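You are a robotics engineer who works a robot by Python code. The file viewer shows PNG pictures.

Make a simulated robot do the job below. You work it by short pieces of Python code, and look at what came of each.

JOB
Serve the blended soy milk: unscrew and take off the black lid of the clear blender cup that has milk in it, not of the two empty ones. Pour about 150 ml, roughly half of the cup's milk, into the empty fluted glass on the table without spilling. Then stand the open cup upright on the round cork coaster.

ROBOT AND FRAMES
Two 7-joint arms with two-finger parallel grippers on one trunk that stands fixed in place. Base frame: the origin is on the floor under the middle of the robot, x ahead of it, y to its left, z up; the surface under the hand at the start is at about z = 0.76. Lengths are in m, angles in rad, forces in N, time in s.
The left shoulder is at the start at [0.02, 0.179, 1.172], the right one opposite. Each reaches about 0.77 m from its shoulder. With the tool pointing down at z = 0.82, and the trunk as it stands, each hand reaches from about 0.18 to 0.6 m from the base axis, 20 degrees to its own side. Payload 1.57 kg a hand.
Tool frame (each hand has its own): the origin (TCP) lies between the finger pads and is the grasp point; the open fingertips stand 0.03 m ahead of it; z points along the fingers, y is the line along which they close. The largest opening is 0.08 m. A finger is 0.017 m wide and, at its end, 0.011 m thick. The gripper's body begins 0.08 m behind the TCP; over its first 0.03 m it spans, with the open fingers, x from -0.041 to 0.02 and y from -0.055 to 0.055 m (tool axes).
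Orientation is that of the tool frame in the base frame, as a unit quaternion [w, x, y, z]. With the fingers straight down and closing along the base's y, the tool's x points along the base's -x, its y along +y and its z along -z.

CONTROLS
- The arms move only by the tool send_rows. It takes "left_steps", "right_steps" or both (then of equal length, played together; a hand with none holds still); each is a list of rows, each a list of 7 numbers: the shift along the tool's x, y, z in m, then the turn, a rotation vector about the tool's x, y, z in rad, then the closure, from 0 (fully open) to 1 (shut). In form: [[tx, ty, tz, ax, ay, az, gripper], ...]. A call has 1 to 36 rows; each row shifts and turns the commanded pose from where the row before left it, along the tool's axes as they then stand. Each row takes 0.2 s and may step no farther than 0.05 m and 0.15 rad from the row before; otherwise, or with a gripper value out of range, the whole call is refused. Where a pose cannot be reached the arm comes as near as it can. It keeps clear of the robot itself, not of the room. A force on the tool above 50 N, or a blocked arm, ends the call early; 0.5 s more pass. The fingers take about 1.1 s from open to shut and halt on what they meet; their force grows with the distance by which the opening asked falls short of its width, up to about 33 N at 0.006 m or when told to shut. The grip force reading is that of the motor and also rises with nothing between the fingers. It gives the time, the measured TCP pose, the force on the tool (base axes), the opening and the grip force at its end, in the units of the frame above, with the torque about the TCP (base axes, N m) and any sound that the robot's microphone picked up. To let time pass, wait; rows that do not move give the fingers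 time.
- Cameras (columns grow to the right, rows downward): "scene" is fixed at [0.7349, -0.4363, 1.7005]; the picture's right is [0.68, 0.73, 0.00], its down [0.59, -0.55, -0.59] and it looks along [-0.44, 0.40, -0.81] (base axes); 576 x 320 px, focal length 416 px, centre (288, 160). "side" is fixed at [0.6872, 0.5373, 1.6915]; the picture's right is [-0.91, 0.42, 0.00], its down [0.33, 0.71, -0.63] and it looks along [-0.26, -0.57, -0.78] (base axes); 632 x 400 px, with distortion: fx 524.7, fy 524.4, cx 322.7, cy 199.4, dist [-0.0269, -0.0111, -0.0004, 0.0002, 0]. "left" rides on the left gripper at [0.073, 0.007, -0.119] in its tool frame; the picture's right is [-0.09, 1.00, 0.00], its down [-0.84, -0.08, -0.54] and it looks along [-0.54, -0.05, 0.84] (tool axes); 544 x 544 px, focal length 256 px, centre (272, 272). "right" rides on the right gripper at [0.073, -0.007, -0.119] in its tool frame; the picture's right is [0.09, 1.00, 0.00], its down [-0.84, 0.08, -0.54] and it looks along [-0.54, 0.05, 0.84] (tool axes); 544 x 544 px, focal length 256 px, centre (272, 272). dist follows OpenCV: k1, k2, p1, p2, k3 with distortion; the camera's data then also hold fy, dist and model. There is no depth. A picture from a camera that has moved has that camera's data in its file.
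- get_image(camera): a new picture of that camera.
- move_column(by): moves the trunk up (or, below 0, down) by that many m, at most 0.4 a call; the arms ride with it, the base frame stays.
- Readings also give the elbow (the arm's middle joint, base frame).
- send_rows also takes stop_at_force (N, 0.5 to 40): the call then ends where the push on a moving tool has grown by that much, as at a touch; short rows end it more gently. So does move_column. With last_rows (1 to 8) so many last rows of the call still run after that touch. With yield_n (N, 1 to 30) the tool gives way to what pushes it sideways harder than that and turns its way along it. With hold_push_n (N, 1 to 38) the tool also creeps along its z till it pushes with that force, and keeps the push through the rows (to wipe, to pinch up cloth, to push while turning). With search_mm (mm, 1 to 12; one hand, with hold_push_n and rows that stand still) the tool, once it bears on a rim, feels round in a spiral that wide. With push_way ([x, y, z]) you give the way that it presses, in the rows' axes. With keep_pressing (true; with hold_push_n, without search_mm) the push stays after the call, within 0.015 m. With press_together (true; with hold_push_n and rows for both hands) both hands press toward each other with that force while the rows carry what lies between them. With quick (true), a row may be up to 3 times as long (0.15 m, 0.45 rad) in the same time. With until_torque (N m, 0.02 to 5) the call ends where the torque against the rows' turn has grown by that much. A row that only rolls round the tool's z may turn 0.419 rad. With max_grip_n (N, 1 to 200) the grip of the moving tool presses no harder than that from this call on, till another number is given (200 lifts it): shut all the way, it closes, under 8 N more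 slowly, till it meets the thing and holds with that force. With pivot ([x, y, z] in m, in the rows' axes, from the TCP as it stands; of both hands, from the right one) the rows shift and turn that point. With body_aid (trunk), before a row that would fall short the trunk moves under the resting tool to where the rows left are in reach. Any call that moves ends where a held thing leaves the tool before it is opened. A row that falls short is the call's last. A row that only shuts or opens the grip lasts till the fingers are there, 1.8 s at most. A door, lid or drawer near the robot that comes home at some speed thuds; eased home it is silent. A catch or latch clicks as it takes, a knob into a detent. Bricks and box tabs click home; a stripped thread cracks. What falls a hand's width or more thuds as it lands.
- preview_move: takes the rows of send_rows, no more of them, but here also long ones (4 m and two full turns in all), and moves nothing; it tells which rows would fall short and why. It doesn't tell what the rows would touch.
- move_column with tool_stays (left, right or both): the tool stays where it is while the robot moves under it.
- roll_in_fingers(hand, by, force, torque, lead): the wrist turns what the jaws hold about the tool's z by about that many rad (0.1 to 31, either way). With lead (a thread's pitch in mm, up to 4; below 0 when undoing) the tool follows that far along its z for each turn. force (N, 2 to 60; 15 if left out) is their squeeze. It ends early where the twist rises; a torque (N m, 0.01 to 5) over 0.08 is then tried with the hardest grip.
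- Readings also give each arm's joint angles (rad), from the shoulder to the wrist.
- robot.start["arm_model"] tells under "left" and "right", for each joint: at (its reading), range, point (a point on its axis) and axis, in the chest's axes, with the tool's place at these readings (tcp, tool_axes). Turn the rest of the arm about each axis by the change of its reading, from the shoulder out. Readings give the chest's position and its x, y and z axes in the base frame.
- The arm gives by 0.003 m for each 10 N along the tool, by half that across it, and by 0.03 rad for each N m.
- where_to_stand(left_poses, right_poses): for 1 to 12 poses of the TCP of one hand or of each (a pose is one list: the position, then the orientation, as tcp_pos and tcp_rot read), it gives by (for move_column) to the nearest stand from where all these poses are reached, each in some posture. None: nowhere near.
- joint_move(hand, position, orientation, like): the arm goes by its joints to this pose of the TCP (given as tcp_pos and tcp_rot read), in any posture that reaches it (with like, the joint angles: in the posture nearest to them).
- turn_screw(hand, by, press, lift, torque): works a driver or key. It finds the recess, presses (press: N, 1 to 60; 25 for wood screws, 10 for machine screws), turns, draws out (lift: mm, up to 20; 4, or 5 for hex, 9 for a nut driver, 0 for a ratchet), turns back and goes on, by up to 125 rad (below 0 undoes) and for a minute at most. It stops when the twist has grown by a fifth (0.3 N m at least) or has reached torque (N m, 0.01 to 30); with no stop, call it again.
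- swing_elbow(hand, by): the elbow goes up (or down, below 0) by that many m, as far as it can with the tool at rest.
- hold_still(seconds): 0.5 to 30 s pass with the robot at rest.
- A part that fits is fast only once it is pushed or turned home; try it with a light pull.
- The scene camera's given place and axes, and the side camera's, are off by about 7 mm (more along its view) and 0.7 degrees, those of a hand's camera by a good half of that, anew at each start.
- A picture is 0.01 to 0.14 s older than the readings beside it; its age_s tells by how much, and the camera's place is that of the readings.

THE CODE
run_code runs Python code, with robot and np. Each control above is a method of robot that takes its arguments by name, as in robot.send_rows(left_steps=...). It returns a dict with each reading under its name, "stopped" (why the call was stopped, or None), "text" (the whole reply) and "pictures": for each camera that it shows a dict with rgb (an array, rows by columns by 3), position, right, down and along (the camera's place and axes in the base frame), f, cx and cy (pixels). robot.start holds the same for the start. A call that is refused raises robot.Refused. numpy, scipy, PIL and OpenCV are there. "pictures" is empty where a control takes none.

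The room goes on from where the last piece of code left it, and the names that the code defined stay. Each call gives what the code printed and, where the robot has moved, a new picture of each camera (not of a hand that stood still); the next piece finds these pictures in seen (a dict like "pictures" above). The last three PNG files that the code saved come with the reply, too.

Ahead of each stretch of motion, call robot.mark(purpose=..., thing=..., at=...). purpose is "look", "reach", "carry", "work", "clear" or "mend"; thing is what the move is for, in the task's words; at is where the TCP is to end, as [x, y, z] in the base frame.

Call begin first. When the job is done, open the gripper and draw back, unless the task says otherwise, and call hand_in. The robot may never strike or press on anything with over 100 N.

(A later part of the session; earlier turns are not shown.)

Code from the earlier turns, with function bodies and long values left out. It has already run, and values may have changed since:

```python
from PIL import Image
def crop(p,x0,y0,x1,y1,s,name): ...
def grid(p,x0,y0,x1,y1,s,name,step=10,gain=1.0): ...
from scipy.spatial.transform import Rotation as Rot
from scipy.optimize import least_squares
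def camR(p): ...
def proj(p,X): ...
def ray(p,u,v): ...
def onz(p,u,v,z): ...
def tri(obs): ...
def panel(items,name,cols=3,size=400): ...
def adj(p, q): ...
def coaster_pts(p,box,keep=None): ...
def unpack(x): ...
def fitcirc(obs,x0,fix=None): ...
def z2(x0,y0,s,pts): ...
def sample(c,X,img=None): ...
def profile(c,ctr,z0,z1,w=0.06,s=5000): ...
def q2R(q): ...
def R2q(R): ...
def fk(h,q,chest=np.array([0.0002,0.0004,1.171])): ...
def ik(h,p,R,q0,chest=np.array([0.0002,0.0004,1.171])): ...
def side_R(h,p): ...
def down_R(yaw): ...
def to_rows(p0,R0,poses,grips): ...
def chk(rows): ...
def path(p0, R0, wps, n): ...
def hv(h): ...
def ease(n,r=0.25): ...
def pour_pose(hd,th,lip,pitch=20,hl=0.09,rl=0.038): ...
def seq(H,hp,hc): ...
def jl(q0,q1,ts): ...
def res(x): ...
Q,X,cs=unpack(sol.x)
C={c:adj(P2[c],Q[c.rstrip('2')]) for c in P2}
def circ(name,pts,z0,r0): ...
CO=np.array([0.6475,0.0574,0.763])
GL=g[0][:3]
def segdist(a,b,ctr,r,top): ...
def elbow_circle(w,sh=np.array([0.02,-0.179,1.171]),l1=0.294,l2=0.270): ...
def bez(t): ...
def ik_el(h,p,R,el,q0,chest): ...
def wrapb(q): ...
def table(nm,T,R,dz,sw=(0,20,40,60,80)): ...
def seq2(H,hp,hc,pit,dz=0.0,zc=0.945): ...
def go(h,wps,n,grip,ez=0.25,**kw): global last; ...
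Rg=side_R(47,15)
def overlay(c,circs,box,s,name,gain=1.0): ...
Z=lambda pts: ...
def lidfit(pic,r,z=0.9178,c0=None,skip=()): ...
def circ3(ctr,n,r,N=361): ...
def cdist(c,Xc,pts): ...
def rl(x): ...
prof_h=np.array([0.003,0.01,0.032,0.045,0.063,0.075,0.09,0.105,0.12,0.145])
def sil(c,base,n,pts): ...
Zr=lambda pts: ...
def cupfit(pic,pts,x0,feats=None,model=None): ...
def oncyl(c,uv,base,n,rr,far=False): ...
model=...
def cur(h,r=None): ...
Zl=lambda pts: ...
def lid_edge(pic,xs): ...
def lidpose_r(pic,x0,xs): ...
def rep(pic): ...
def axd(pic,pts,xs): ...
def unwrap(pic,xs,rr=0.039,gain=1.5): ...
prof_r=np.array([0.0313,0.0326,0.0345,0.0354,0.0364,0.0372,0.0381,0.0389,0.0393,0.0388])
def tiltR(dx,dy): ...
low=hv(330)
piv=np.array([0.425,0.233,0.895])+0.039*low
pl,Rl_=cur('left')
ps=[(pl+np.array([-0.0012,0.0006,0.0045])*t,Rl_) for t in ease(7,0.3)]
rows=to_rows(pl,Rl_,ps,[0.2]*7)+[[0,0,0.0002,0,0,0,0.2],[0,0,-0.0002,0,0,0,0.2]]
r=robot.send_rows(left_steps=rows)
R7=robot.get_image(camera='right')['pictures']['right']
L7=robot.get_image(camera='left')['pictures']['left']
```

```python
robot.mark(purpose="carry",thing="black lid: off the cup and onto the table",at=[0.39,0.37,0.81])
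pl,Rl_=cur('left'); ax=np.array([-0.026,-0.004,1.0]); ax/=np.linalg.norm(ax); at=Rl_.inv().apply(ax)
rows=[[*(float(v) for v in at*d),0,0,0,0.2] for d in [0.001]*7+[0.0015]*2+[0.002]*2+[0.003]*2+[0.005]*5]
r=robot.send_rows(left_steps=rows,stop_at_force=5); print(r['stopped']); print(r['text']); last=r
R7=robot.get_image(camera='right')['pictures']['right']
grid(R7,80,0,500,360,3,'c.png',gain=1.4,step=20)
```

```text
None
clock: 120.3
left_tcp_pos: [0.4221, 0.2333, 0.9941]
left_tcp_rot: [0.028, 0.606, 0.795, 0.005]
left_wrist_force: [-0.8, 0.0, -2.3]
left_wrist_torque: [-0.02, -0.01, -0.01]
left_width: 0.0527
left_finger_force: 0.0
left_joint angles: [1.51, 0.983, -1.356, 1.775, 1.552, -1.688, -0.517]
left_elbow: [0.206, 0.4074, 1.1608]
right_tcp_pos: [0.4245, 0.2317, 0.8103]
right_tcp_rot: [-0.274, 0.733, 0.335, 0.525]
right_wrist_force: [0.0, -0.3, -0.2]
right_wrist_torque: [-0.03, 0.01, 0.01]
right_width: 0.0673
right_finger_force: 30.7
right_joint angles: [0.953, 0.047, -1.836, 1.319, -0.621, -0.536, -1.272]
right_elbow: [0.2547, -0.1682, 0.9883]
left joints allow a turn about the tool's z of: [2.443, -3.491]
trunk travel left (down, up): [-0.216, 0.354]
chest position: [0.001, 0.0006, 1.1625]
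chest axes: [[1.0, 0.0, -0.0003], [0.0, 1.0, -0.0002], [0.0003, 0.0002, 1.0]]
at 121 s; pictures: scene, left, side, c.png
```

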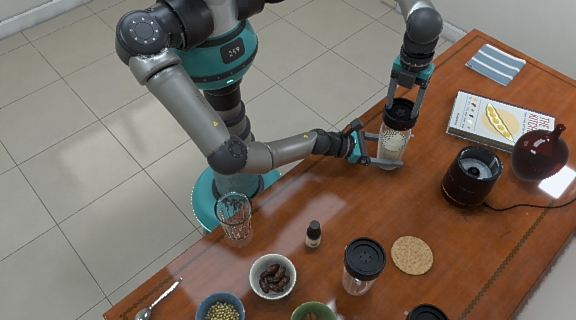

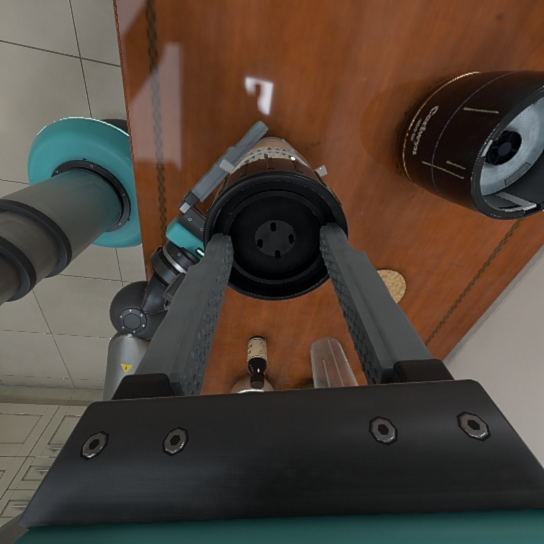

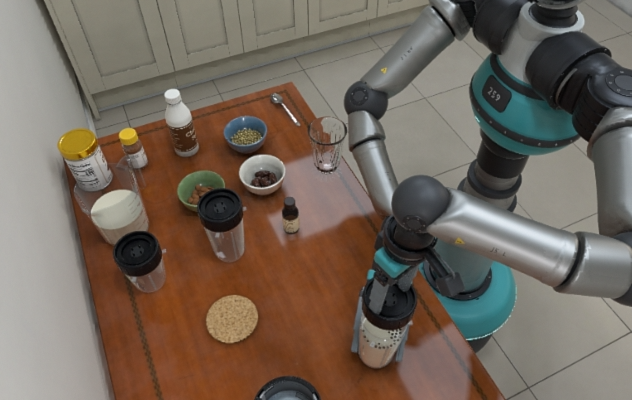

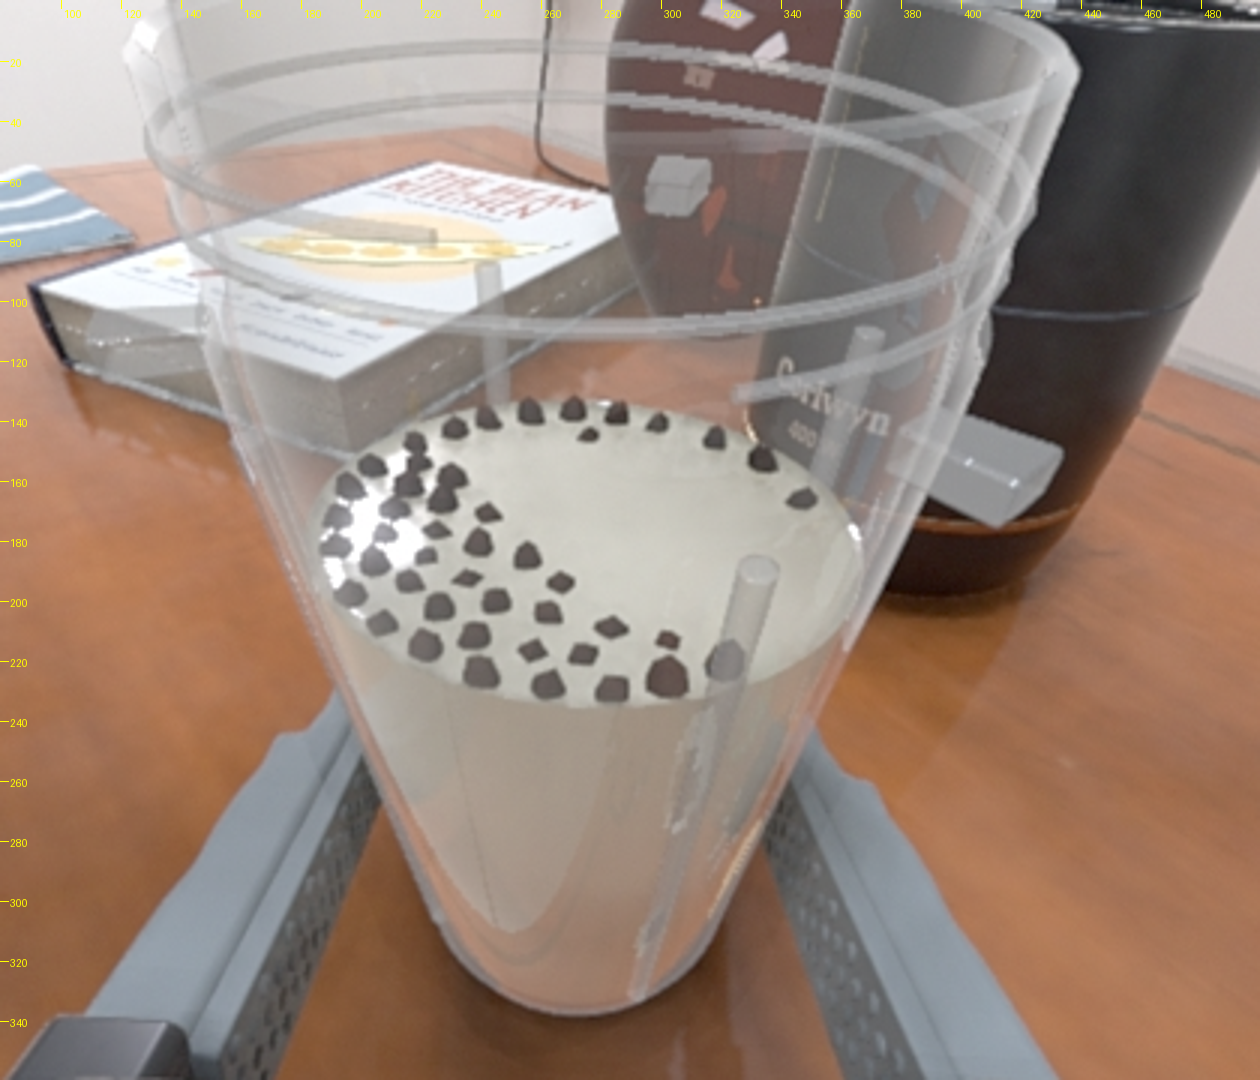

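```python
Ropen=R7
pl,Rl_=cur('left')
Rflat=Rot.from_rotvec(tiltR(1.4,0.1))*Rl_
LP=np.array([0.385,0.375])
robot.mark(purpose="carry",thing="black lid: onto the table",at=[0.385,0.375,0.812])
ps=path(pl,Rl_,[([0.405,0.30,0.995],Rflat),([0.388,0.365,0.93],Rflat),([*LP,0.845],Rflat)],14)
rows=to_rows(pl,Rl_,ps,[0.2]*14); print(chk(rows))
r=robot.send_rows(left_steps=rows); print(r['stopped'],r['left_tcp_pos'],r['left_wrist_force'],r['left_width']); last=r
assert not r['stopped']
at=q2R(r['left_tcp_rot']).inv().apply([0,0,-1])
rows=[[*(float(v) for v in at*d),0,0,0,0.2] for d in [0.005]*4+[0.003]*2+[0.0015]*10]
r=robot.send_rows(left_steps=rows,stop_at_force=3.5); print(r['stopped']); print(r['text']); last=r
sc=robot.get_image(camera='scene')['pictures']['scene']
grid(sc,360,60,470,180,8,'a.png',gain=1.5)
```

```text
(np.float64(0.0258), np.float64(0.0078))
None [0.3854, 0.3746, 0.8444] [0.1, 0.3, -1.3] 0.0527
stopped in row 12 (left hand): the force on the tool changed by as much as was asked; the commanded pose now lies on the row's line, as far along as the tool got
clock: 127.9
left_tcp_pos: [0.3877, 0.3756, 0.8132]
left_tcp_rot: [0.019, 0.606, 0.795, -0.001]
left_wrist_force: [-0.6, 0.9, -0.1]
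left_wrist_torque: [-0.01, -0.04, 0.02]
left_width: 0.0527
left_finger_force: 0.0
left_joint angles: [1.176, 1.23, -1.541, 1.573, 1.447, -1.192, -0.942]
left_elbow: [0.1365, 0.4439, 1.1165]
right_tcp_pos: [0.4247, 0.2319, 0.8101]
right_tcp_rot: [-0.274, 0.733, 0.335, 0.525]
right_wrist_force: [0.5, 0.4, 0.9]
right_wrist_torque: [-0.04, -0.02, 0.01]
right_width: 0.0673
right_finger_force: 30.5
right_joint angles: [0.951, 0.045, -1.834, 1.314, -0.625, -0.534, -1.271]
right_elbow: [0.2518, -0.1635, 0.9877]
left joints allow a turn about the tool's z of: [1.92, -3.84]
trunk travel left (down, up): [-0.217, 0.353]
chest position: [0.0009, 0.0004, 1.1631]
chest axes: [[1.0, 0.0, -0.0002], [0.0, 1.0, 0.0], [0.0002, 0.0, 1.0]]
stopped in row 12 (left hand): the force on the tool changed by as much as was asked; the commanded pose now lies on the row's line, as far along as the tool got
at 128 s; pictures: scene, left, side, a.png
```

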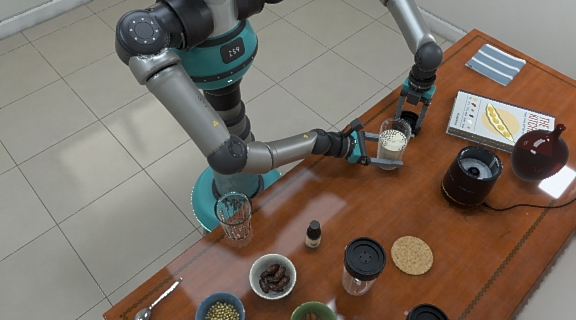

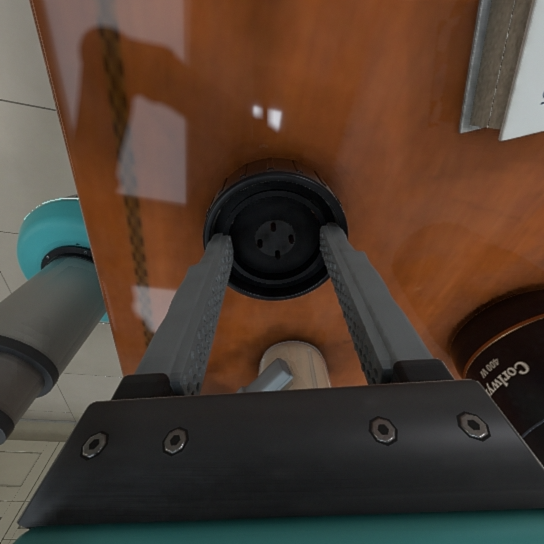

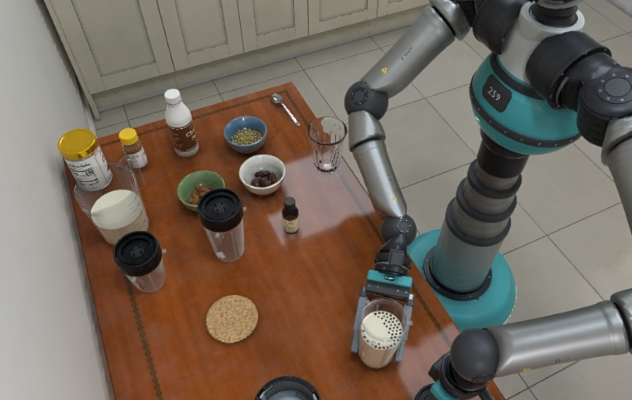

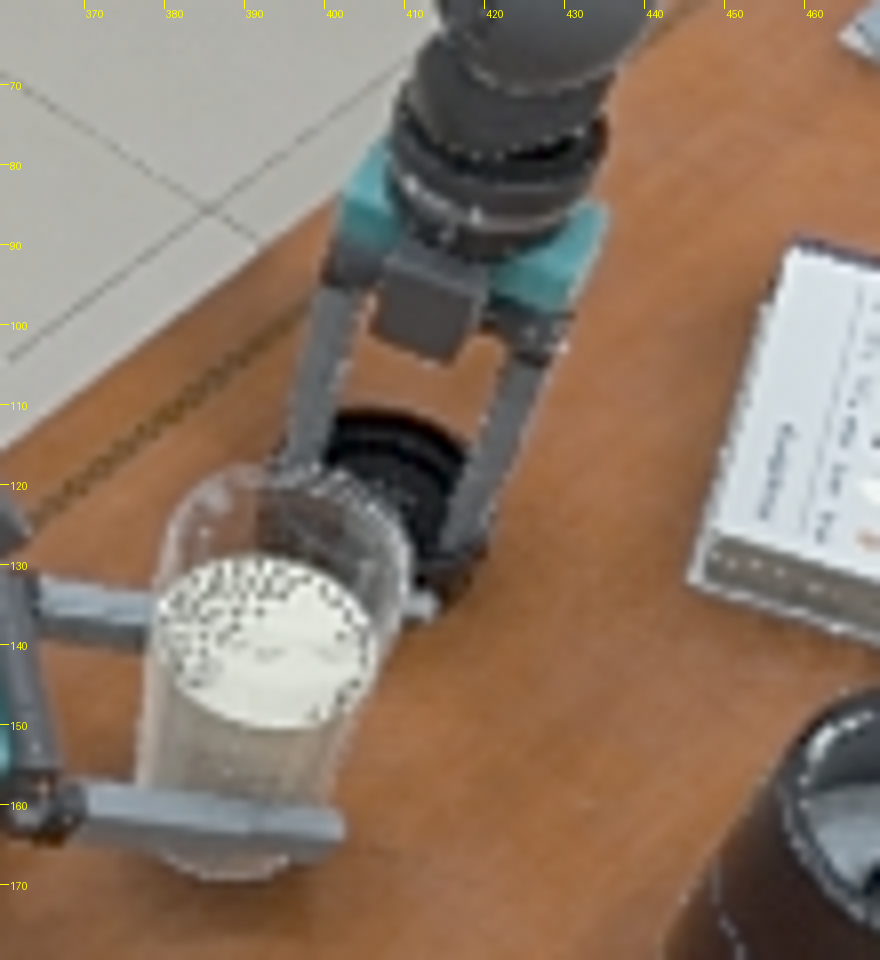

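```python
robot.mark(purpose="clear",thing="black lid",at=[0.37,0.42,0.94])
pl,Rl_=cur('left')
ps=[(pl+[0,0,0.00002],Rl_),(pl+[0,0,0.00004],Rl_),(pl+[0,0,0.00006],Rl_)]+path(pl,Rl_,[(pl+[0,0,0.04],Rl_),([0.37,0.42,0.94],down_R(105))],9)
rows=to_rows(pl,Rl_,ps,[0.40,0.47,0.47]+[0.47]*4+[0.4,0.3,0.2,0.1,0.0]); print(chk(rows))
r=robot.send_rows(left_steps=rows); print(r['stopped']); print(r['text']); last=r
Ropen=robot.get_image(camera='right')['pictures']['right']
grid(Ropen,100,0,460,150,4,'a.png',gain=1.2,step=10)
sd=robot.get_image(camera='side')['pictures']['side']; sc=robot.get_image(camera='scene')['pictures']['scene']
im=Image.new('RGB',(1400,880)); im.paste(grid(sc,365,100,425,180,11,None,gain=1.4),(0,0)); im.paste(grid(sd,350,290,415,370,11,None,gain=1.4),(680,0)); im.save('b.png')
```

```text
(np.float64(0.0209), np.float64(0.0093))
None
clock: 132.5
left_tcp_pos: [0.3669, 0.4197, 0.9386]
left_tcp_rot: [0.0, 0.609, 0.793, 0.0]
left_wrist_force: [-0.1, 0.2, 0.6]
left_wrist_torque: [0.03, 0.03, 0.0]
left_width: 0.0794
left_finger_force: 0.2
left_joint angles: [1.368, 1.384, -1.384, 1.648, 1.532, -1.562, -1.049]
left_elbow: [0.0985, 0.4605, 1.1525]
right_tcp_pos: [0.4245, 0.2319, 0.8101]
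right_tcp_rot: [-0.274, 0.733, 0.334, 0.525]
right_wrist_force: [0.1, 0.0, 0.1]
right_wrist_torque: [-0.01, 0.04, -0.01]
right_width: 0.0673
right_finger_force: 30.4
right_joint angles: [0.951, 0.047, -1.834, 1.316, -0.623, -0.534, -1.271]
right_elbow: [0.2535, -0.1657, 0.9864]
left joints allow a turn about the tool's z of: [1.92, -4.014]
trunk travel left (down, up): [-0.217, 0.353]
chest position: [0.0008, 0.0005, 1.1631]
chest axes: [[1.0, 0.0, -0.0001], [0.0, 1.0, -0.0001], [0.0001, 0.0001, 1.0]]
at 132 s; pictures: scene, left, side, a.png, b.png
```

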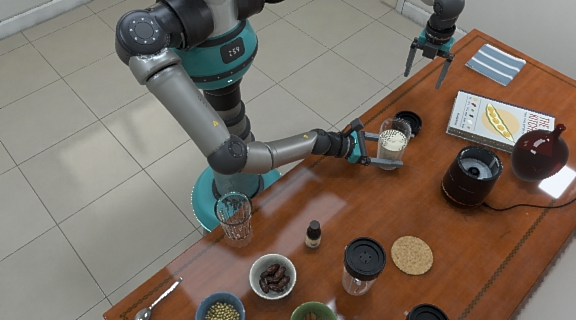

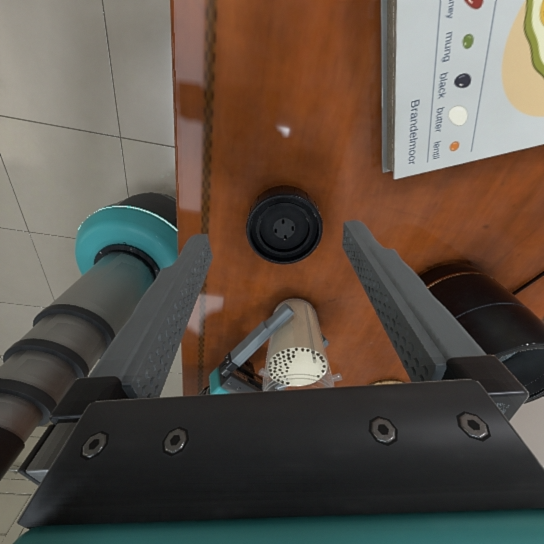

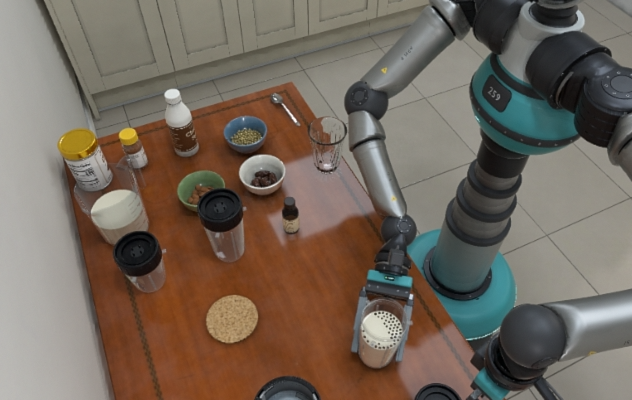

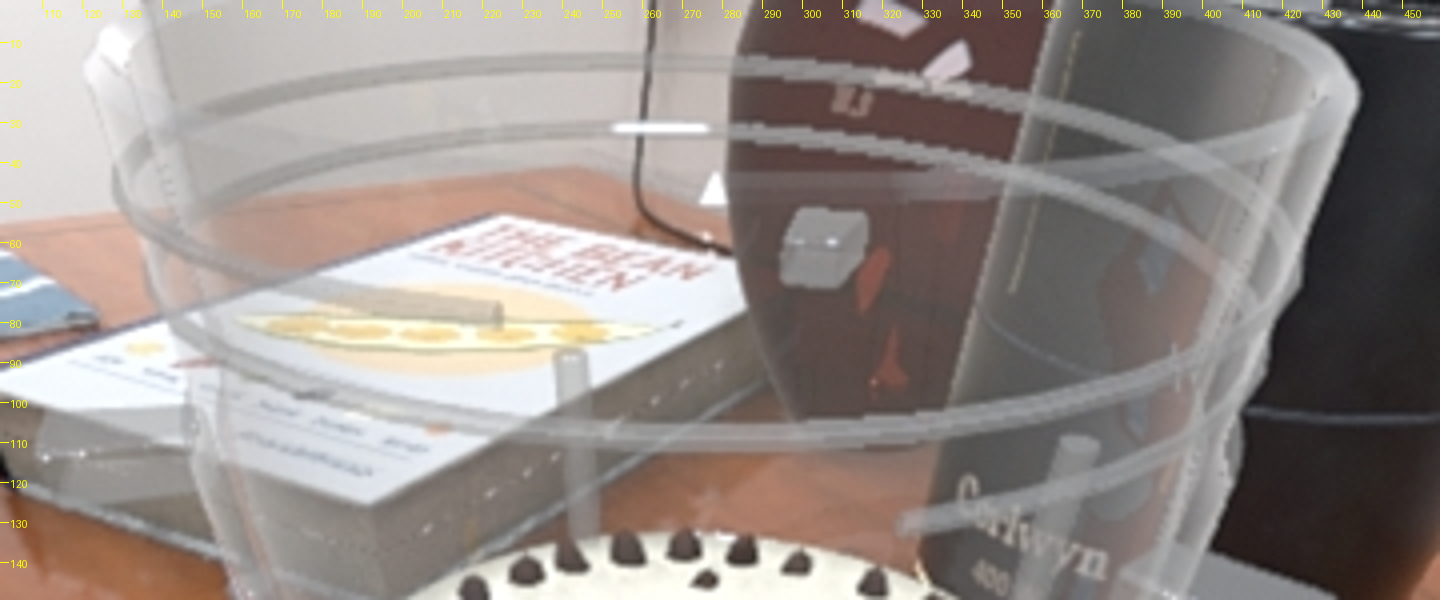

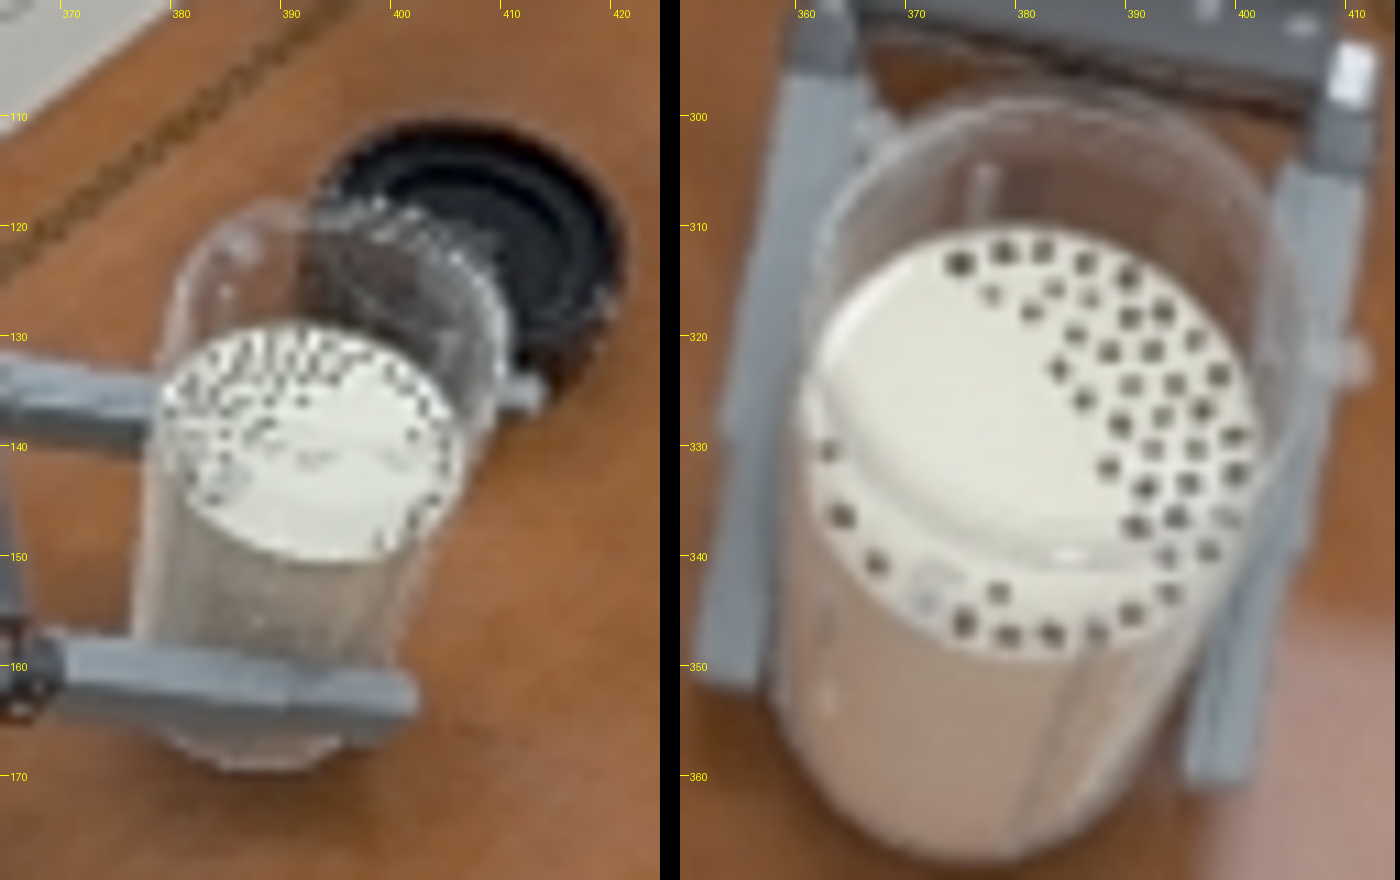

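```python
ptsO=Zr([(207,360),(235,440),(285,570),(333,690),(392,845),(432,940),(490,997),(578,1018),(660,993),(712,940),(770,835),(835,690),(895,560),(940,460)])
xO,fO,cO=cupfit(Ropen,ptsO,[0.43,0.233,0.763,0.001,-0.02,0.1],Zr([(757,572),(638,995)]),model[:2]); print(xO,np.degrees(xO[3:]),fO)
nO=Rot.from_rotvec(xO[3:]).apply([0,0,1]); print('axis',nO)
rimp=z2(100,0,4,[(84,68),(110,22),(1360,95),(1330,50),(1250,8),(800,174),(1000,167),(1150,140)])
s=least_squares(lambda x:np.array(cdist(cO,circ3(xO[:3]+nO*x[0]+[x[2],x[3],0],nO,x[1],1441),rimp)+[x[2]*2000,x[3]*2000]),[0.143,0.038,0,0],x_scale=0.001); print('rim',s.x,s.fun.round(1))
Hc,Rrim=s.x[:2]
csd=adj(sd,Q['side']); csc=adj(sc,Q['scene'])
print('rim by fixed cameras',fitcirc([(csd,z2(350,290,11,[(810-680,290),(880-680,145),(1050-680,85),(1220-680,150),(1305-680,320),(1090-680,575),(910-680,510)])),(csc,z2(365,100,11,[(170,300),(290,195),(440,225),(513,335)]))],[.425,.233,.903,.038]))
pr,Rr_=cur('right')
base_t=Rr_.inv().apply(xO[:3]-[0.001,0.002,0]-pr); n_t=Rr_.inv().apply(nO+[0.0026,0.0056,0]); n_t/=np.linalg.norm(n_t); print('base in tool',base_t,'axis in tool',n_t,'pitch',np.degrees(np.arcsin(-n_t[2])))
print('tabs az',[round(np.degrees(np.arctan2(*(onz(csd,u,v,0.879)[:2]-[0.4245,0.2325])[::-1]))%360) for u,v in ((409,322.3),(372.5,343.3),(367.5,301))])
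# inner volume model
hs=np.arange(0.004,Hc,0.0005)+0.00025
ri=np.interp(hs,[0.004,0.01,0.032,0.063,0.09,0.11,0.121,0.125,0.15],[0.029,0.0302,0.0321,0.0340,0.0355,0.0365,0.0368,0.0358,0.0358])
def vol_level(h): return float((np.pi*ri**2*0.0005)[hs<h].sum()*1e6)
def vol_tilt(th,head=0.0):
    th=np.radians(th); zl=Hc*np.cos(th)-ri[-1]*np.sin(th)+head
    a=np.clip((hs*np.cos(th)-zl)/np.sin(th)/ri,-1,1)  # liquid where x > a*r
    return float((ri**2*(np.arccos(a)-a*np.sqrt(1-a*a))*0.0005).sum()*1e6)
print('start volume',vol_level(0.0945))
for th in range(45,91,3): print(th,round(vol_tilt(th)),round(vol_tilt(th,0.003)),round(vol_tilt(th,0.006)))
```

```text
[ 0.4306  0.2381  0.7591  0.0124 -0.0338  0.202 ] [ 0.7133 -1.9368 11.5729] [-0.2 -0.  -0.3 -0.3  1.1  2.5 -0.3 -1.4 -0.8  1.5  2.4  0.3 -0.4 -0.3  0.5 -0.  -0.9  1.2]
axis [-0.0323 -0.0158  0.9994]
rim [ 0.1414  0.0376 -0.      0.    ] [-3.2  3.8 -1.3  0.8 -1.4 -0.2  0.6  4.1 -0.1  0.1]
rim by fixed cameras (array([0.4253, 0.2348, 0.8968, 0.0388]), array([ 0.7, -0.1, -0.5, -0.1,  1.2, -0.8,  0.1, -0.6, -0.3, -0.4,  0.1]))
base in tool [-0.0466  0.004   0.0214] axis in tool [ 0.9439 -0.0677 -0.3232] pitch 18.858093147331264
tabs az [155, 37, 276]
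start volume 310.38457436411164
45 358 374 391
48 342 360 377
51 325 344 362
54 306 326 345
57 285 306 326
60 261 283 305
63 233 257 280
66 200 226 251
69 166 191 218
72 132 157 183
75 99 123 148
78 69 91 115
81 42 62 84
84 20 37 56
87 4 16 32
90 0 4 15
at 132 s; pictures: none, as the robot has not moved
```

```python
Hc=0.140; Rrim=0.0378
def upright_R(hd):
    z=np.array([0,0,1.]); f_t=z-n_t*(z@n_t); f_t/=np.linalg.norm(f_t)
    A=np.stack([f_t,np.cross(n_t,f_t),n_t],1); B=np.stack([hv(hd),hv(hd+90),z],1)
    return Rot.from_matrix(B@A.T)
def stand_pose(base,hd):
    R=upright_R(hd); return np.array(base)-R.apply(base_t),R
def tilt_pose(lip,hd,th,off=0):
    d=hv(hd+90+off); Rt=Rot.from_rotvec(np.radians(th)*np.cross([0,0,1],d))
    base=np.array(lip)-Rt.apply(d*Rrim+[0,0,Hc]); R=Rt*upright_R(hd); return base-R.apply(base_t),R
zt=Rr_.apply([0,0,1]); hd0=np.degrees(np.arctan2(zt[1],zt[0])); print('heading now',hd0)
# points of cup and hand, tool frame
Ru=upright_R(0); pts=[]
for h in np.arange(0,Hc+1e-6,0.004):
    rr=np.interp(h,prof_h,prof_r)+0.0005
    for a in range(0,360,8): pts.append([rr*np.cos(np.radians(a)),rr*np.sin(np.radians(a)),h])
for a in (155,37,276):
    for da in (-6,0,6):
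        for h in (0.113,0.122): pts.append([0.051*np.cos(np.radians(a+da-hd0)),0.051*np.sin(np.radians(a+da-hd0)),h])
cup_pts=Ru.inv().apply(np.array(pts))+base_t
hp=[]
for sy in (-1,1):
    for z in np.arange(-0.08,0.031,0.005):
        for x in (-0.01,0.01): hp.append([x,sy*(0.0337+(0.012 if z>0.008 else 0.02)),z])
for z in (-0.08,-0.095,-0.11,-0.13):
    for x in np.linspace(-0.043,0.022,6):
        for y in np.linspace(-0.06,0.06,9): hp.append([x,y,z])
for x in (0.06,0.073,0.095):
    for y in (-0.022,0.008):
        for z in (-0.105,-0.125,-0.145): hp.append([x,y,z])
for z in (-0.15,-0.18,-0.21,-0.24):
    for a in range(0,360,30): hp.append([0.04*np.cos(np.radians(a)),0.04*np.sin(np.radians(a)),z])
hand_pts=np.array(hp)
def cyl_d(Pw,c,r,top): return np.hypot(np.maximum(np.linalg.norm(Pw[:,:2]-c[:2],axis=1)-r,0),np.maximum(Pw[:,2]-top,0)).min()
OB={'glass':(GL,0.044,GL[2]),'bottle':(np.array([0.46,-0.0944]),0.018,0.856),'e1':(np.array([0.60,-0.0934]),0.05,0.919),'dates':(np.array([0.469,-0.233]),0.056,0.818),'blue':(tri([(C['side'],245.5,133.5),(C['right'],116.5,139)])[0],0.056,0.818),'blender':(np.array([0.627,0.30]),0.06,0.90),'table':(np.array([0.8,0]),0.54,0.76)}
print(OB['blue'][0])
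def clear(p,R):
    a=R.apply(cup_pts)+p; b=R.apply(hand_pts)+p
    return {k:(round(cyl_d(a,*v),3),round(cyl_d(b,*v),3)) for k,v in OB.items()}
hd=58; d=hv(hd+90)
for th in (0,15,30,40,45,50,55,60,65,70,75):
    back=np.interp(th,[0,30,45,55],[0.075,0.035,0.014,0.010])
    for h in np.arange(0.005,0.2,0.001):
        p,R=tilt_pose(GL-d*back+[0,0,h],hd,th,-6)
        if cyl_d(R.apply(cup_pts)+p,*OB['glass'])>0.008: break
    print(th,back,round(h,3),p,{k:tuple(float(x) for x in v) for k,v in clear(p,R).items() if min(v)<0.06})
# check my IK as a predictor of the robot's posture
q=np.array([1.395,0.916,-2.002,2.32,-0.337,-0.634,-1.492])
for p,R in path(np.array([0.385,0,0.955]),side_R(48,20),[(np.array([0.358,0.115,0.865]),Rg),(np.array([0.3759,0.1746,0.819]),Rg)],13): q,e,pts_=ik('right',p,R,q)
print(q,'robot: [0.902, 0.234, -1.901, 1.649, -0.703, -0.806, -1.337]')
```

```text
heading now 52.057206061744616
[ 0.4584 -0.3801  0.7919]
0 0.075 0.005 [ 0.408  -0.2805  0.8082] {'glass': (0.019, 0.014), 'dates': (0.0, 0.0), 'blue': (0.021, 0.0), 'table': (0.0, 0.026)}
15 0.055 0.034 [ 0.4082 -0.2833  0.85  ] {'glass': (0.008, 0.016), 'dates': (0.0, 0.021), 'blue': (0.013, 0.028), 'table': (0.032, 0.062)}
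30 0.035 0.038 [ 0.4051 -0.2835  0.8719] {'glass': (0.009, 0.015), 'dates': (0.0, 0.028), 'blue': (0.02, 0.06), 'table': (0.052, 0.074)}
40 0.020999999999999998 0.042 [ 0.4003 -0.2816  0.8902] {'glass': (0.009, 0.014), 'dates': (0.016, 0.036), 'blue': (0.038, 0.081)}
45 0.014 0.043 [ 0.3971 -0.28    0.8989] {'glass': (0.009, 0.013), 'dates': (0.026, 0.042), 'blue': (0.046, 0.089)}
50 0.012 0.039 [ 0.3976 -0.2807  0.9028] {'glass': (0.009, 0.016), 'dates': (0.031, 0.042), 'blue': (0.047, 0.091)}
55 0.01 0.035 [ 0.3976 -0.2809  0.907 ] {'glass': (0.008, 0.019), 'dates': (0.037, 0.043), 'blue': (0.049, 0.091)}
60 0.01 0.032 [ 0.3987 -0.2818  0.9123] {'glass': (0.008, 0.023), 'dates': (0.044, 0.046), 'blue': (0.052, 0.089)}
65 0.01 0.031 [ 0.3992 -0.2822  0.9197] {'glass': (0.009, 0.027), 'dates': (0.054, 0.052), 'blue': (0.059, 0.088)}
70 0.01 0.029 [ 0.3991 -0.2822  0.9261] {'glass': (0.009, 0.03), 'dates': (0.063, 0.058)}
75 0.01 0.027 [ 0.3985 -0.2817  0.9325] {'glass': (0.009, 0.033)}
[ 0.9113  0.2304 -1.9199  1.6509 -0.707  -0.821  -1.3188] robot: [0.902, 0.234, -1.901, 1.649, -0.703, -0.806, -1.337]
at 132 s; pictures: none, as the robot has not moved
```

```python
def pour_wp(hd,th,off=-6,extra=0.0):
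    d=hv(hd+90+off)
    back=np.interp(th,[0,20,35,45,55,90],[0.085,0.055,0.030,0.016,0.010,0.010]); h=np.interp(th,[0,20,35,45,50,55,60,65,70,75,80],[0.135,0.10,0.068,0.050,0.043,0.038,0.035,0.033,0.031,0.029,0.028])
    return tilt_pose(GL-d*back+[0,0,h+extra],hd,th,off)
def simq(ps,q,dz,verbose=4):
    ch=np.array([0.0,0.0,1.165+dz]); out=[]
    for p,R in ps:
        q,e,pt=ik('right',p,R,q,ch); out.append(np.r_[q,e,pt[3],segdist(pt[3],pt[5],GL,.044,GL[2])])
    return np.array(out)
q0=np.array(last['right_joint angles']); pr,Rr_=cur('right')
for hd in (45,58):
  for dz in (0,0.10,0.14):
    p_up,R_up=stand_pose([0.43,0.236,0.76+0.14],hd0)
    q=simq(path(pr,Rr_,[(p_up-[0,0,dz],R_up)],6),q0,0)[-1,:7]
    pe,Re=pour_wp(hd,0)
    a=simq(path(p_up,R_up,[stand_pose([0.435,0.0,0.90],(hd0+hd)/2),(pe,Re)],20)+[pour_wp(hd,t) for t in np.linspace(0,75,16)],q,dz)
    print(hd,dz,'min|j6|',np.abs(a[:,5]).min().round(2),'j5',a[:,4].min().round(2),a[:,4].max().round(2),'j7',a[:,6].min().round(2),a[:,6].max().round(2),'j4max',a[:,3].max().round(2),'err',a[:,7].max().round(4),'maxstep',np.abs(np.diff(a[:,:7],axis=0)).max().round(2),'end',a[-1,:7].round(2),a[-1,8:11].round(2),'forearm-glass',a[:,11].min().round(3))
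```

```text
45 0 min|j6| 0.01 j5 -0.53 0.68 j7 -3.0 -1.34 j4max 2.19 err 0.0249 maxstep 1.13 end [ 2.11  2.05 -2.57  2.19 -0.37  0.07 -3.  ] [-0.07 -0.44  1.08] forearm-glass 0.125
45 0.1 min|j6| 0.19 j5 -2.5 -0.39 j7 -1.59 0.57 j4max 1.91 err 0.0 maxstep 0.51 end [ 0.8   1.38 -1.89  1.81 -1.65 -0.84 -1.59] [ 0.07 -0.46  1.2 ] forearm-glass 0.125
45 0.14 min|j6| 0.27 j5 -2.38 -0.56 j7 -1.54 0.47 j4max 1.77 err 0.0 maxstep 0.31 end [ 0.67  1.26 -1.82  1.65 -1.69 -0.9  -1.54] [ 0.09 -0.45  1.21] forearm-glass 0.125
58 0 min|j6| 0.05 j5 -0.45 0.33 j7 -3.0 -1.45 j4max 2.08 err 0.0 maxstep 0.69 end [-0.6   1.1   0.22  1.95 -0.45  0.36 -3.  ] [-0.03 -0.44  1.04] forearm-glass 0.125
58 0.1 min|j6| 0.03 j5 -0.88 -0.39 j7 -3.0 -1.21 j4max 1.83 err 0.0 maxstep 0.22 end [-0.35  0.74  0.1   1.65 -0.81  0.62 -3.  ] [-0.03 -0.38  1.05] forearm-glass 0.125
58 0.14 min|j6| 0.06 j5 -1.09 -0.56 j7 -3.0 -1.1 j4max 1.7 err 0.0 maxstep 0.26 end [-0.26  0.52  0.2   1.48 -1.03  0.82 -3.  ] [-0.02 -0.33  1.06] forearm-glass 0.125
at 132 s; pictures: none, as the robot has not moved
```

```python
for hd in (30,38):
  for hm in (25,38):
   for dz in (0.08,0.14):
    p_up,R_up=stand_pose([0.43,0.236,0.76+0.14],hd0)
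    q=simq(path(pr,Rr_,[(p_up-[0,0,dz],R_up)],6),q0,0)[-1,:7]
    pe,Re=pour_wp(hd,0)
    ps=path(p_up,R_up,[stand_pose([0.435,0.0,0.90],hm),(pe,Re)],20)+[pour_wp(hd,t) for t in np.linspace(0,75,16)]
    a=simq(ps,q,dz)
    ps2=[pour_wp(hd,t) for t in np.linspace(75,0,16)]+path(pe,Re,[stand_pose([0.45,-0.12,0.91],25),stand_pose([0.52,0.04,0.90],14)],14)
    b=simq(ps2,a[-1,:7],dz)
    print(hd,hm,dz,'min|j6|',np.abs(a[:,5]).min().round(2),np.abs(b[:,5]).min().round(2),'j5',a[:,4].min().round(2),a[:,4].max().round(2),'j7',a[:,6].min().round(2),a[:,6].max().round(2),'j4max',a[:,3].max().round(2),'err',a[:,7].max().round(4),'maxstep',np.abs(np.diff(a[:,:7],axis=0)).max().round(2),'end',a[-1,:7].round(2),a[-1,8:11].round(2),'back',b[-1,:8].round(2))
```

```text
30 25 0.08 min|j6| 0.5 0.47 j5 -2.07 -0.32 j7 -1.92 0.17 j4max 2.16 err 0.0 maxstep 0.31 end [ 0.89  1.43 -2.05  2.04 -1.27 -1.05 -1.92] [ 0.06 -0.46  1.19] back [ 1.15  0.35 -1.85  1.69 -0.25 -1.16 -1.26  0.  ]
30 25 0.14 min|j6| 0.55 0.6 j5 -1.97 -0.54 j7 -1.83 0.09 j4max 1.95 err 0.0 maxstep 0.23 end [ 0.69  1.26 -1.95  1.81 -1.32 -1.13 -1.83] [ 0.08 -0.45  1.21] back [ 0.99  0.3  -1.82  1.49 -0.42 -1.06 -1.2   0.  ]
30 38 0.08 min|j6| 0.44 0.46 j5 -2.07 -0.32 j7 -1.93 0.17 j4max 2.08 err 0.0 maxstep 0.25 end [ 0.81  1.44 -1.96  2.04 -1.28 -1.04 -1.93] [ 0.06 -0.46  1.19] back [ 1.11  0.36 -1.8   1.69 -0.27 -1.15 -1.3   0.  ]
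30 38 0.14 min|j6| 0.53 0.59 j5 -1.99 -0.56 j7 -1.83 0.1 j4max 1.88 err 0.0 maxstep 0.19 end [ 0.63  1.26 -1.88  1.81 -1.33 -1.11 -1.83] [ 0.08 -0.45  1.21] back [ 0.96  0.31 -1.78  1.49 -0.43 -1.05 -1.23  0.  ]
38 25 0.08 min|j6| 0.44 0.42 j5 -2.39 -0.32 j7 -1.77 0.46 j4max 2.14 err 0.0 maxstep 0.41 end [ 0.92  1.44 -2.03  1.96 -1.44 -0.91 -1.77] [ 0.06 -0.46  1.2 ] back [ 1.19  0.34 -1.9   1.69 -0.24 -1.17 -1.21  0.  ]
38 25 0.14 min|j6| 0.54 0.57 j5 -2.2 -0.54 j7 -1.69 0.31 j4max 1.94 err 0.0 maxstep 0.28 end [ 0.71  1.26 -1.93  1.73 -1.49 -1.01 -1.69] [ 0.09 -0.45  1.21] back [ 1.01  0.3  -1.86  1.49 -0.4  -1.07 -1.17  0.  ]
38 38 0.08 min|j6| 0.37 0.4 j5 -2.39 -0.32 j7 -1.77 0.47 j4max 2.07 err 0.0 maxstep 0.35 end [ 0.86  1.44 -1.96  1.96 -1.45 -0.9  -1.77] [ 0.06 -0.46  1.2 ] back [ 1.15  0.35 -1.86  1.69 -0.25 -1.16 -1.25  0.  ]
38 38 0.14 min|j6| 0.48 0.56 j5 -2.22 -0.56 j7 -1.7 0.32 j4max 1.87 err 0.0 maxstep 0.24 end [ 0.67  1.27 -1.87  1.73 -1.5  -0.99 -1.7 ] [ 0.08 -0.45  1.21] back [ 0.99  0.3  -1.82  1.49 -0.41 -1.06 -1.19  0.  ]
at 132 s; pictures: none, as the robot has not moved
```

```python
for hd in (20,28):
  for hm in (22,35):
   for dz in (0.0,0.06):
    p_up,R_up=stand_pose([0.43,0.236,0.76+0.14],hd0)
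    q=simq(path(pr,Rr_,[(p_up-[0,0,dz],R_up)],6),q0,0)[-1,:7]
    pe,Re=pour_wp(hd,0)
    ps=path(p_up,R_up,[stand_pose([0.435,0.0,0.90],hm),(pe,Re)],20)+[pour_wp(hd,t) for t in np.linspace(0,75,16)]
    a=simq(ps,q,dz)
    print(hd,hm,dz,'min|j6|',np.abs(a[:,5]).min().round(2),'j5',a[:,4].min().round(2),a[:,4].max().round(2),'j7',a[:,6].min().round(2),a[:,6].max().round(2),'j3',a[:,2].min().round(2),'j4max',a[:,3].max().round(2),'err',a[:,7].max().round(4),'maxstep',np.abs(np.diff(a[:,:7],axis=0)).max().round(2),'end',a[-1,:7].round(2),a[-1,8:11].round(2))
for dz in (0.0,0.08):
    hd=30
    w=[(p_up,R_up),stand_pose([0.435,0.1,0.90],42),stand_pose([0.435,0.0,0.90],35),stand_pose([0.42,-0.15,0.90],32)]+[pour_wp(hd,t) for t in (0,15,30,45,60,75,60,45,30,15,0)]+[stand_pose([0.45,-0.12,0.91],25),stand_pose([0.52,0.04,0.90],14),stand_pose([CO[0],CO[1],0.85],12)]
    w=[(p-[0,0,dz],R) for p,R in w]+[stand_pose([CO[0],CO[1],0.764],12)]
    print(dz,robot.preview_move(right_steps=to_rows(pr,Rr_,w,[1]*len(w)))['text'])
for th in (0,20,35,45,50,55,60,65,70,75):
    p,R=pour_wp(30,th); print(th,p,{k:tuple(float(x) for x in v) for k,v in clear(p,R).items() if min(v)<0.05})
```

```text
20 22 0.0 min|j6| 0.27 j5 -1.76 -0.06 j7 -2.21 -0.11 j3 -2.14 j4max 2.42 err 0.0 maxstep 0.34 end [ 1.11  1.65 -2.14  2.4  -1.   -1.08 -2.21] [ 0.01 -0.47  1.15]
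20 22 0.06 min|j6| 0.56 j5 -1.67 -0.25 j7 -2.09 -0.21 j3 -2.12 j4max 2.26 err 0.0 maxstep 0.22 end [ 0.93  1.45 -2.12  2.2  -1.09 -1.23 -2.09] [ 0.06 -0.47  1.18]
20 35 0.0 min|j6| 0.29 j5 -1.74 -0.06 j7 -2.21 -0.12 j3 -2.11 j4max 2.4 err 0.0 maxstep 0.29 end [ 1.09  1.65 -2.11  2.4  -1.   -1.09 -2.21] [ 0.01 -0.47  1.15]
20 35 0.06 min|j6| 0.54 j5 -1.66 -0.25 j7 -2.09 -0.21 j3 -2.06 j4max 2.2 err 0.0 maxstep 0.19 end [ 0.88  1.45 -2.06  2.2  -1.09 -1.23 -2.09] [ 0.06 -0.47  1.18]
28 22 0.0 min|j6| 0.25 j5 -2.19 -0.06 j7 -2.1 0.35 j3 -2.08 j4max 2.39 err 0.0 maxstep 0.6 end [ 1.12  1.68 -2.08  2.32 -1.12 -0.87 -2.1 ] [ 0.01 -0.47  1.16]
28 22 0.06 min|j6| 0.47 j5 -2.03 -0.25 j7 -1.98 0.13 j3 -2.08 j4max 2.23 err 0.0 maxstep 0.32 end [ 0.95  1.49 -2.08  2.13 -1.22 -1.05 -1.98] [ 0.05 -0.47  1.19]
28 35 0.0 min|j6| 0.23 j5 -2.18 -0.06 j7 -2.1 0.35 j3 -2.05 j4max 2.32 err 0.0 maxstep 0.47 end [ 1.09  1.68 -2.05  2.32 -1.12 -0.88 -2.1 ] [ 0.01 -0.47  1.16]
28 35 0.06 min|j6| 0.43 j5 -2.02 -0.25 j7 -1.99 0.13 j3 -2.02 j4max 2.17 err 0.0 maxstep 0.28 end [ 0.89  1.49 -2.02  2.13 -1.22 -1.04 -1.99] [ 0.05 -0.47  1.18]
0.0 every row is in reach
0.08 every row is in reach
0 [ 0.3631 -0.3277  0.9382] {'glass': (0.046, 0.044)}
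20 [ 0.3623 -0.3259  0.9214] {'glass': (0.046, 0.029)}
35 [ 0.3587 -0.3177  0.9089] {'glass': (0.028, 0.017)}
45 [ 0.3561 -0.3119  0.9059] {'glass': (0.015, 0.015)}
50 [ 0.356  -0.3118  0.9068] {'glass': (0.012, 0.017)}
55 [ 0.3556 -0.3109  0.91  ] {'glass': (0.011, 0.019)}
60 [ 0.3562 -0.3122  0.9153] {'glass': (0.011, 0.023)}
65 [ 0.3565 -0.3128  0.9217] {'glass': (0.011, 0.027)}
70 [ 0.3564 -0.3127  0.9281] {'glass': (0.011, 0.031)}
75 [ 0.3561 -0.312   0.9345] {'glass': (0.011, 0.034)}
at 132 s; pictures: scene, side
```

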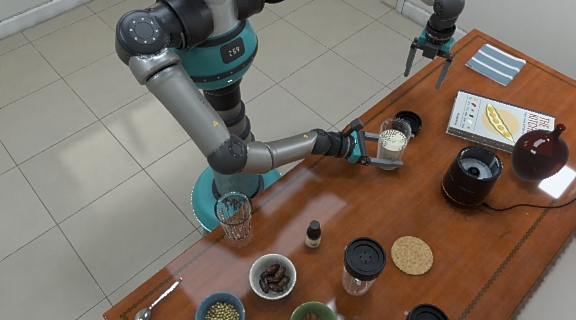

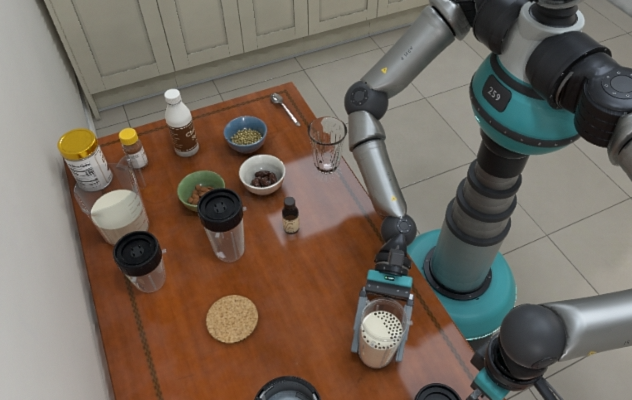

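```python
HD=30
robot.mark(purpose="carry",thing="open blender cup: to the fluted glass",at=[float(v) for v in pour_wp(HD,35)[0]])
r=robot.move_column(by=0.09); print(r['stopped'],r['right_tcp_pos'],r['right_wrist_force'],r['right_width'],r['chest position']); last=r
assert not r['stopped']
pr,Rr_=cur('right')
wps=[stand_pose([0.435,0.14,0.90],44),stand_pose([0.44,-0.03,0.912],35),stand_pose([0.43,-0.2,0.915],31),pour_wp(HD,0,extra=0.008),pour_wp(HD,20,extra=0.006),pour_wp(HD,35,extra=0.006)]
ps=path(pr,Rr_,wps,36)
rows=to_rows(pr,Rr_,ps,[1]*36); print(chk(rows))
mins={}
for p,R in ps:
    for k,v in clear(p,R).items(): mins[k]=min(mins.get(k,9),min(v))
tl_=[np.degrees(np.arccos(R.apply(n_t)[2])) for p,R in ps]
print(mins); print(np.round(tl_,1))
a=simq(ps,np.array(r['right_joint angles']),0.09); print('min|j6|',np.abs(a[:,5]).min(),np.abs(np.diff(a[:,:7],axis=0)).max(),a[-1])
print(robot.preview_move(right_steps=rows)['text'])
print(np.linalg.norm(np.array(rows)[:,:3],axis=1).round(3))
```

```text
None [0.4247, 0.2312, 0.9] [1.0, -0.4, -4.6] 0.0673 [-0.0004, -0.0008, 1.2539]
(np.float64(0.0365), np.float64(0.0934))
{'glass': np.float64(0.018), 'bottle': np.float64(0.057), 'e1': np.float64(0.074), 'dates': np.float64(0.073), 'blue': np.float64(0.056), 'blender': np.float64(0.104), 'table': np.float64(0.089)}
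[ 1.8  1.7  1.5  1.3  1.   0.6  0.2  0.1  0.3  0.4  0.4  0.3  0.2  0.1  0.4  0.6  0.8  0.8  0.5  0.1  1.1  2.   2.3  1.8  0.2  3.8  8.5 13.9 19.1 23.6 27.2
 30.2 32.4 34.  34.8 35. ]
min|j6| 0.38415688144871774 0.30145173779129797 [ 0.8269  1.4718 -1.9205  1.9154 -1.4849 -0.7268 -1.0114  0.      0.0541 -0.4664  1.2104  0.1995]
every row is in reach
[0.001 0.005 0.01  0.014 0.018 0.022 0.024 0.025 0.027 0.028 0.028 0.028 0.028 0.028 0.028 0.028 0.028 0.028 0.027 0.027 0.032 0.036 0.035 0.026 0.01  0.004
 0.005 0.005 0.004 0.004 0.004 0.003 0.003 0.002 0.001 0.   ]
at 134 s; pictures: scene, right, left, side
```

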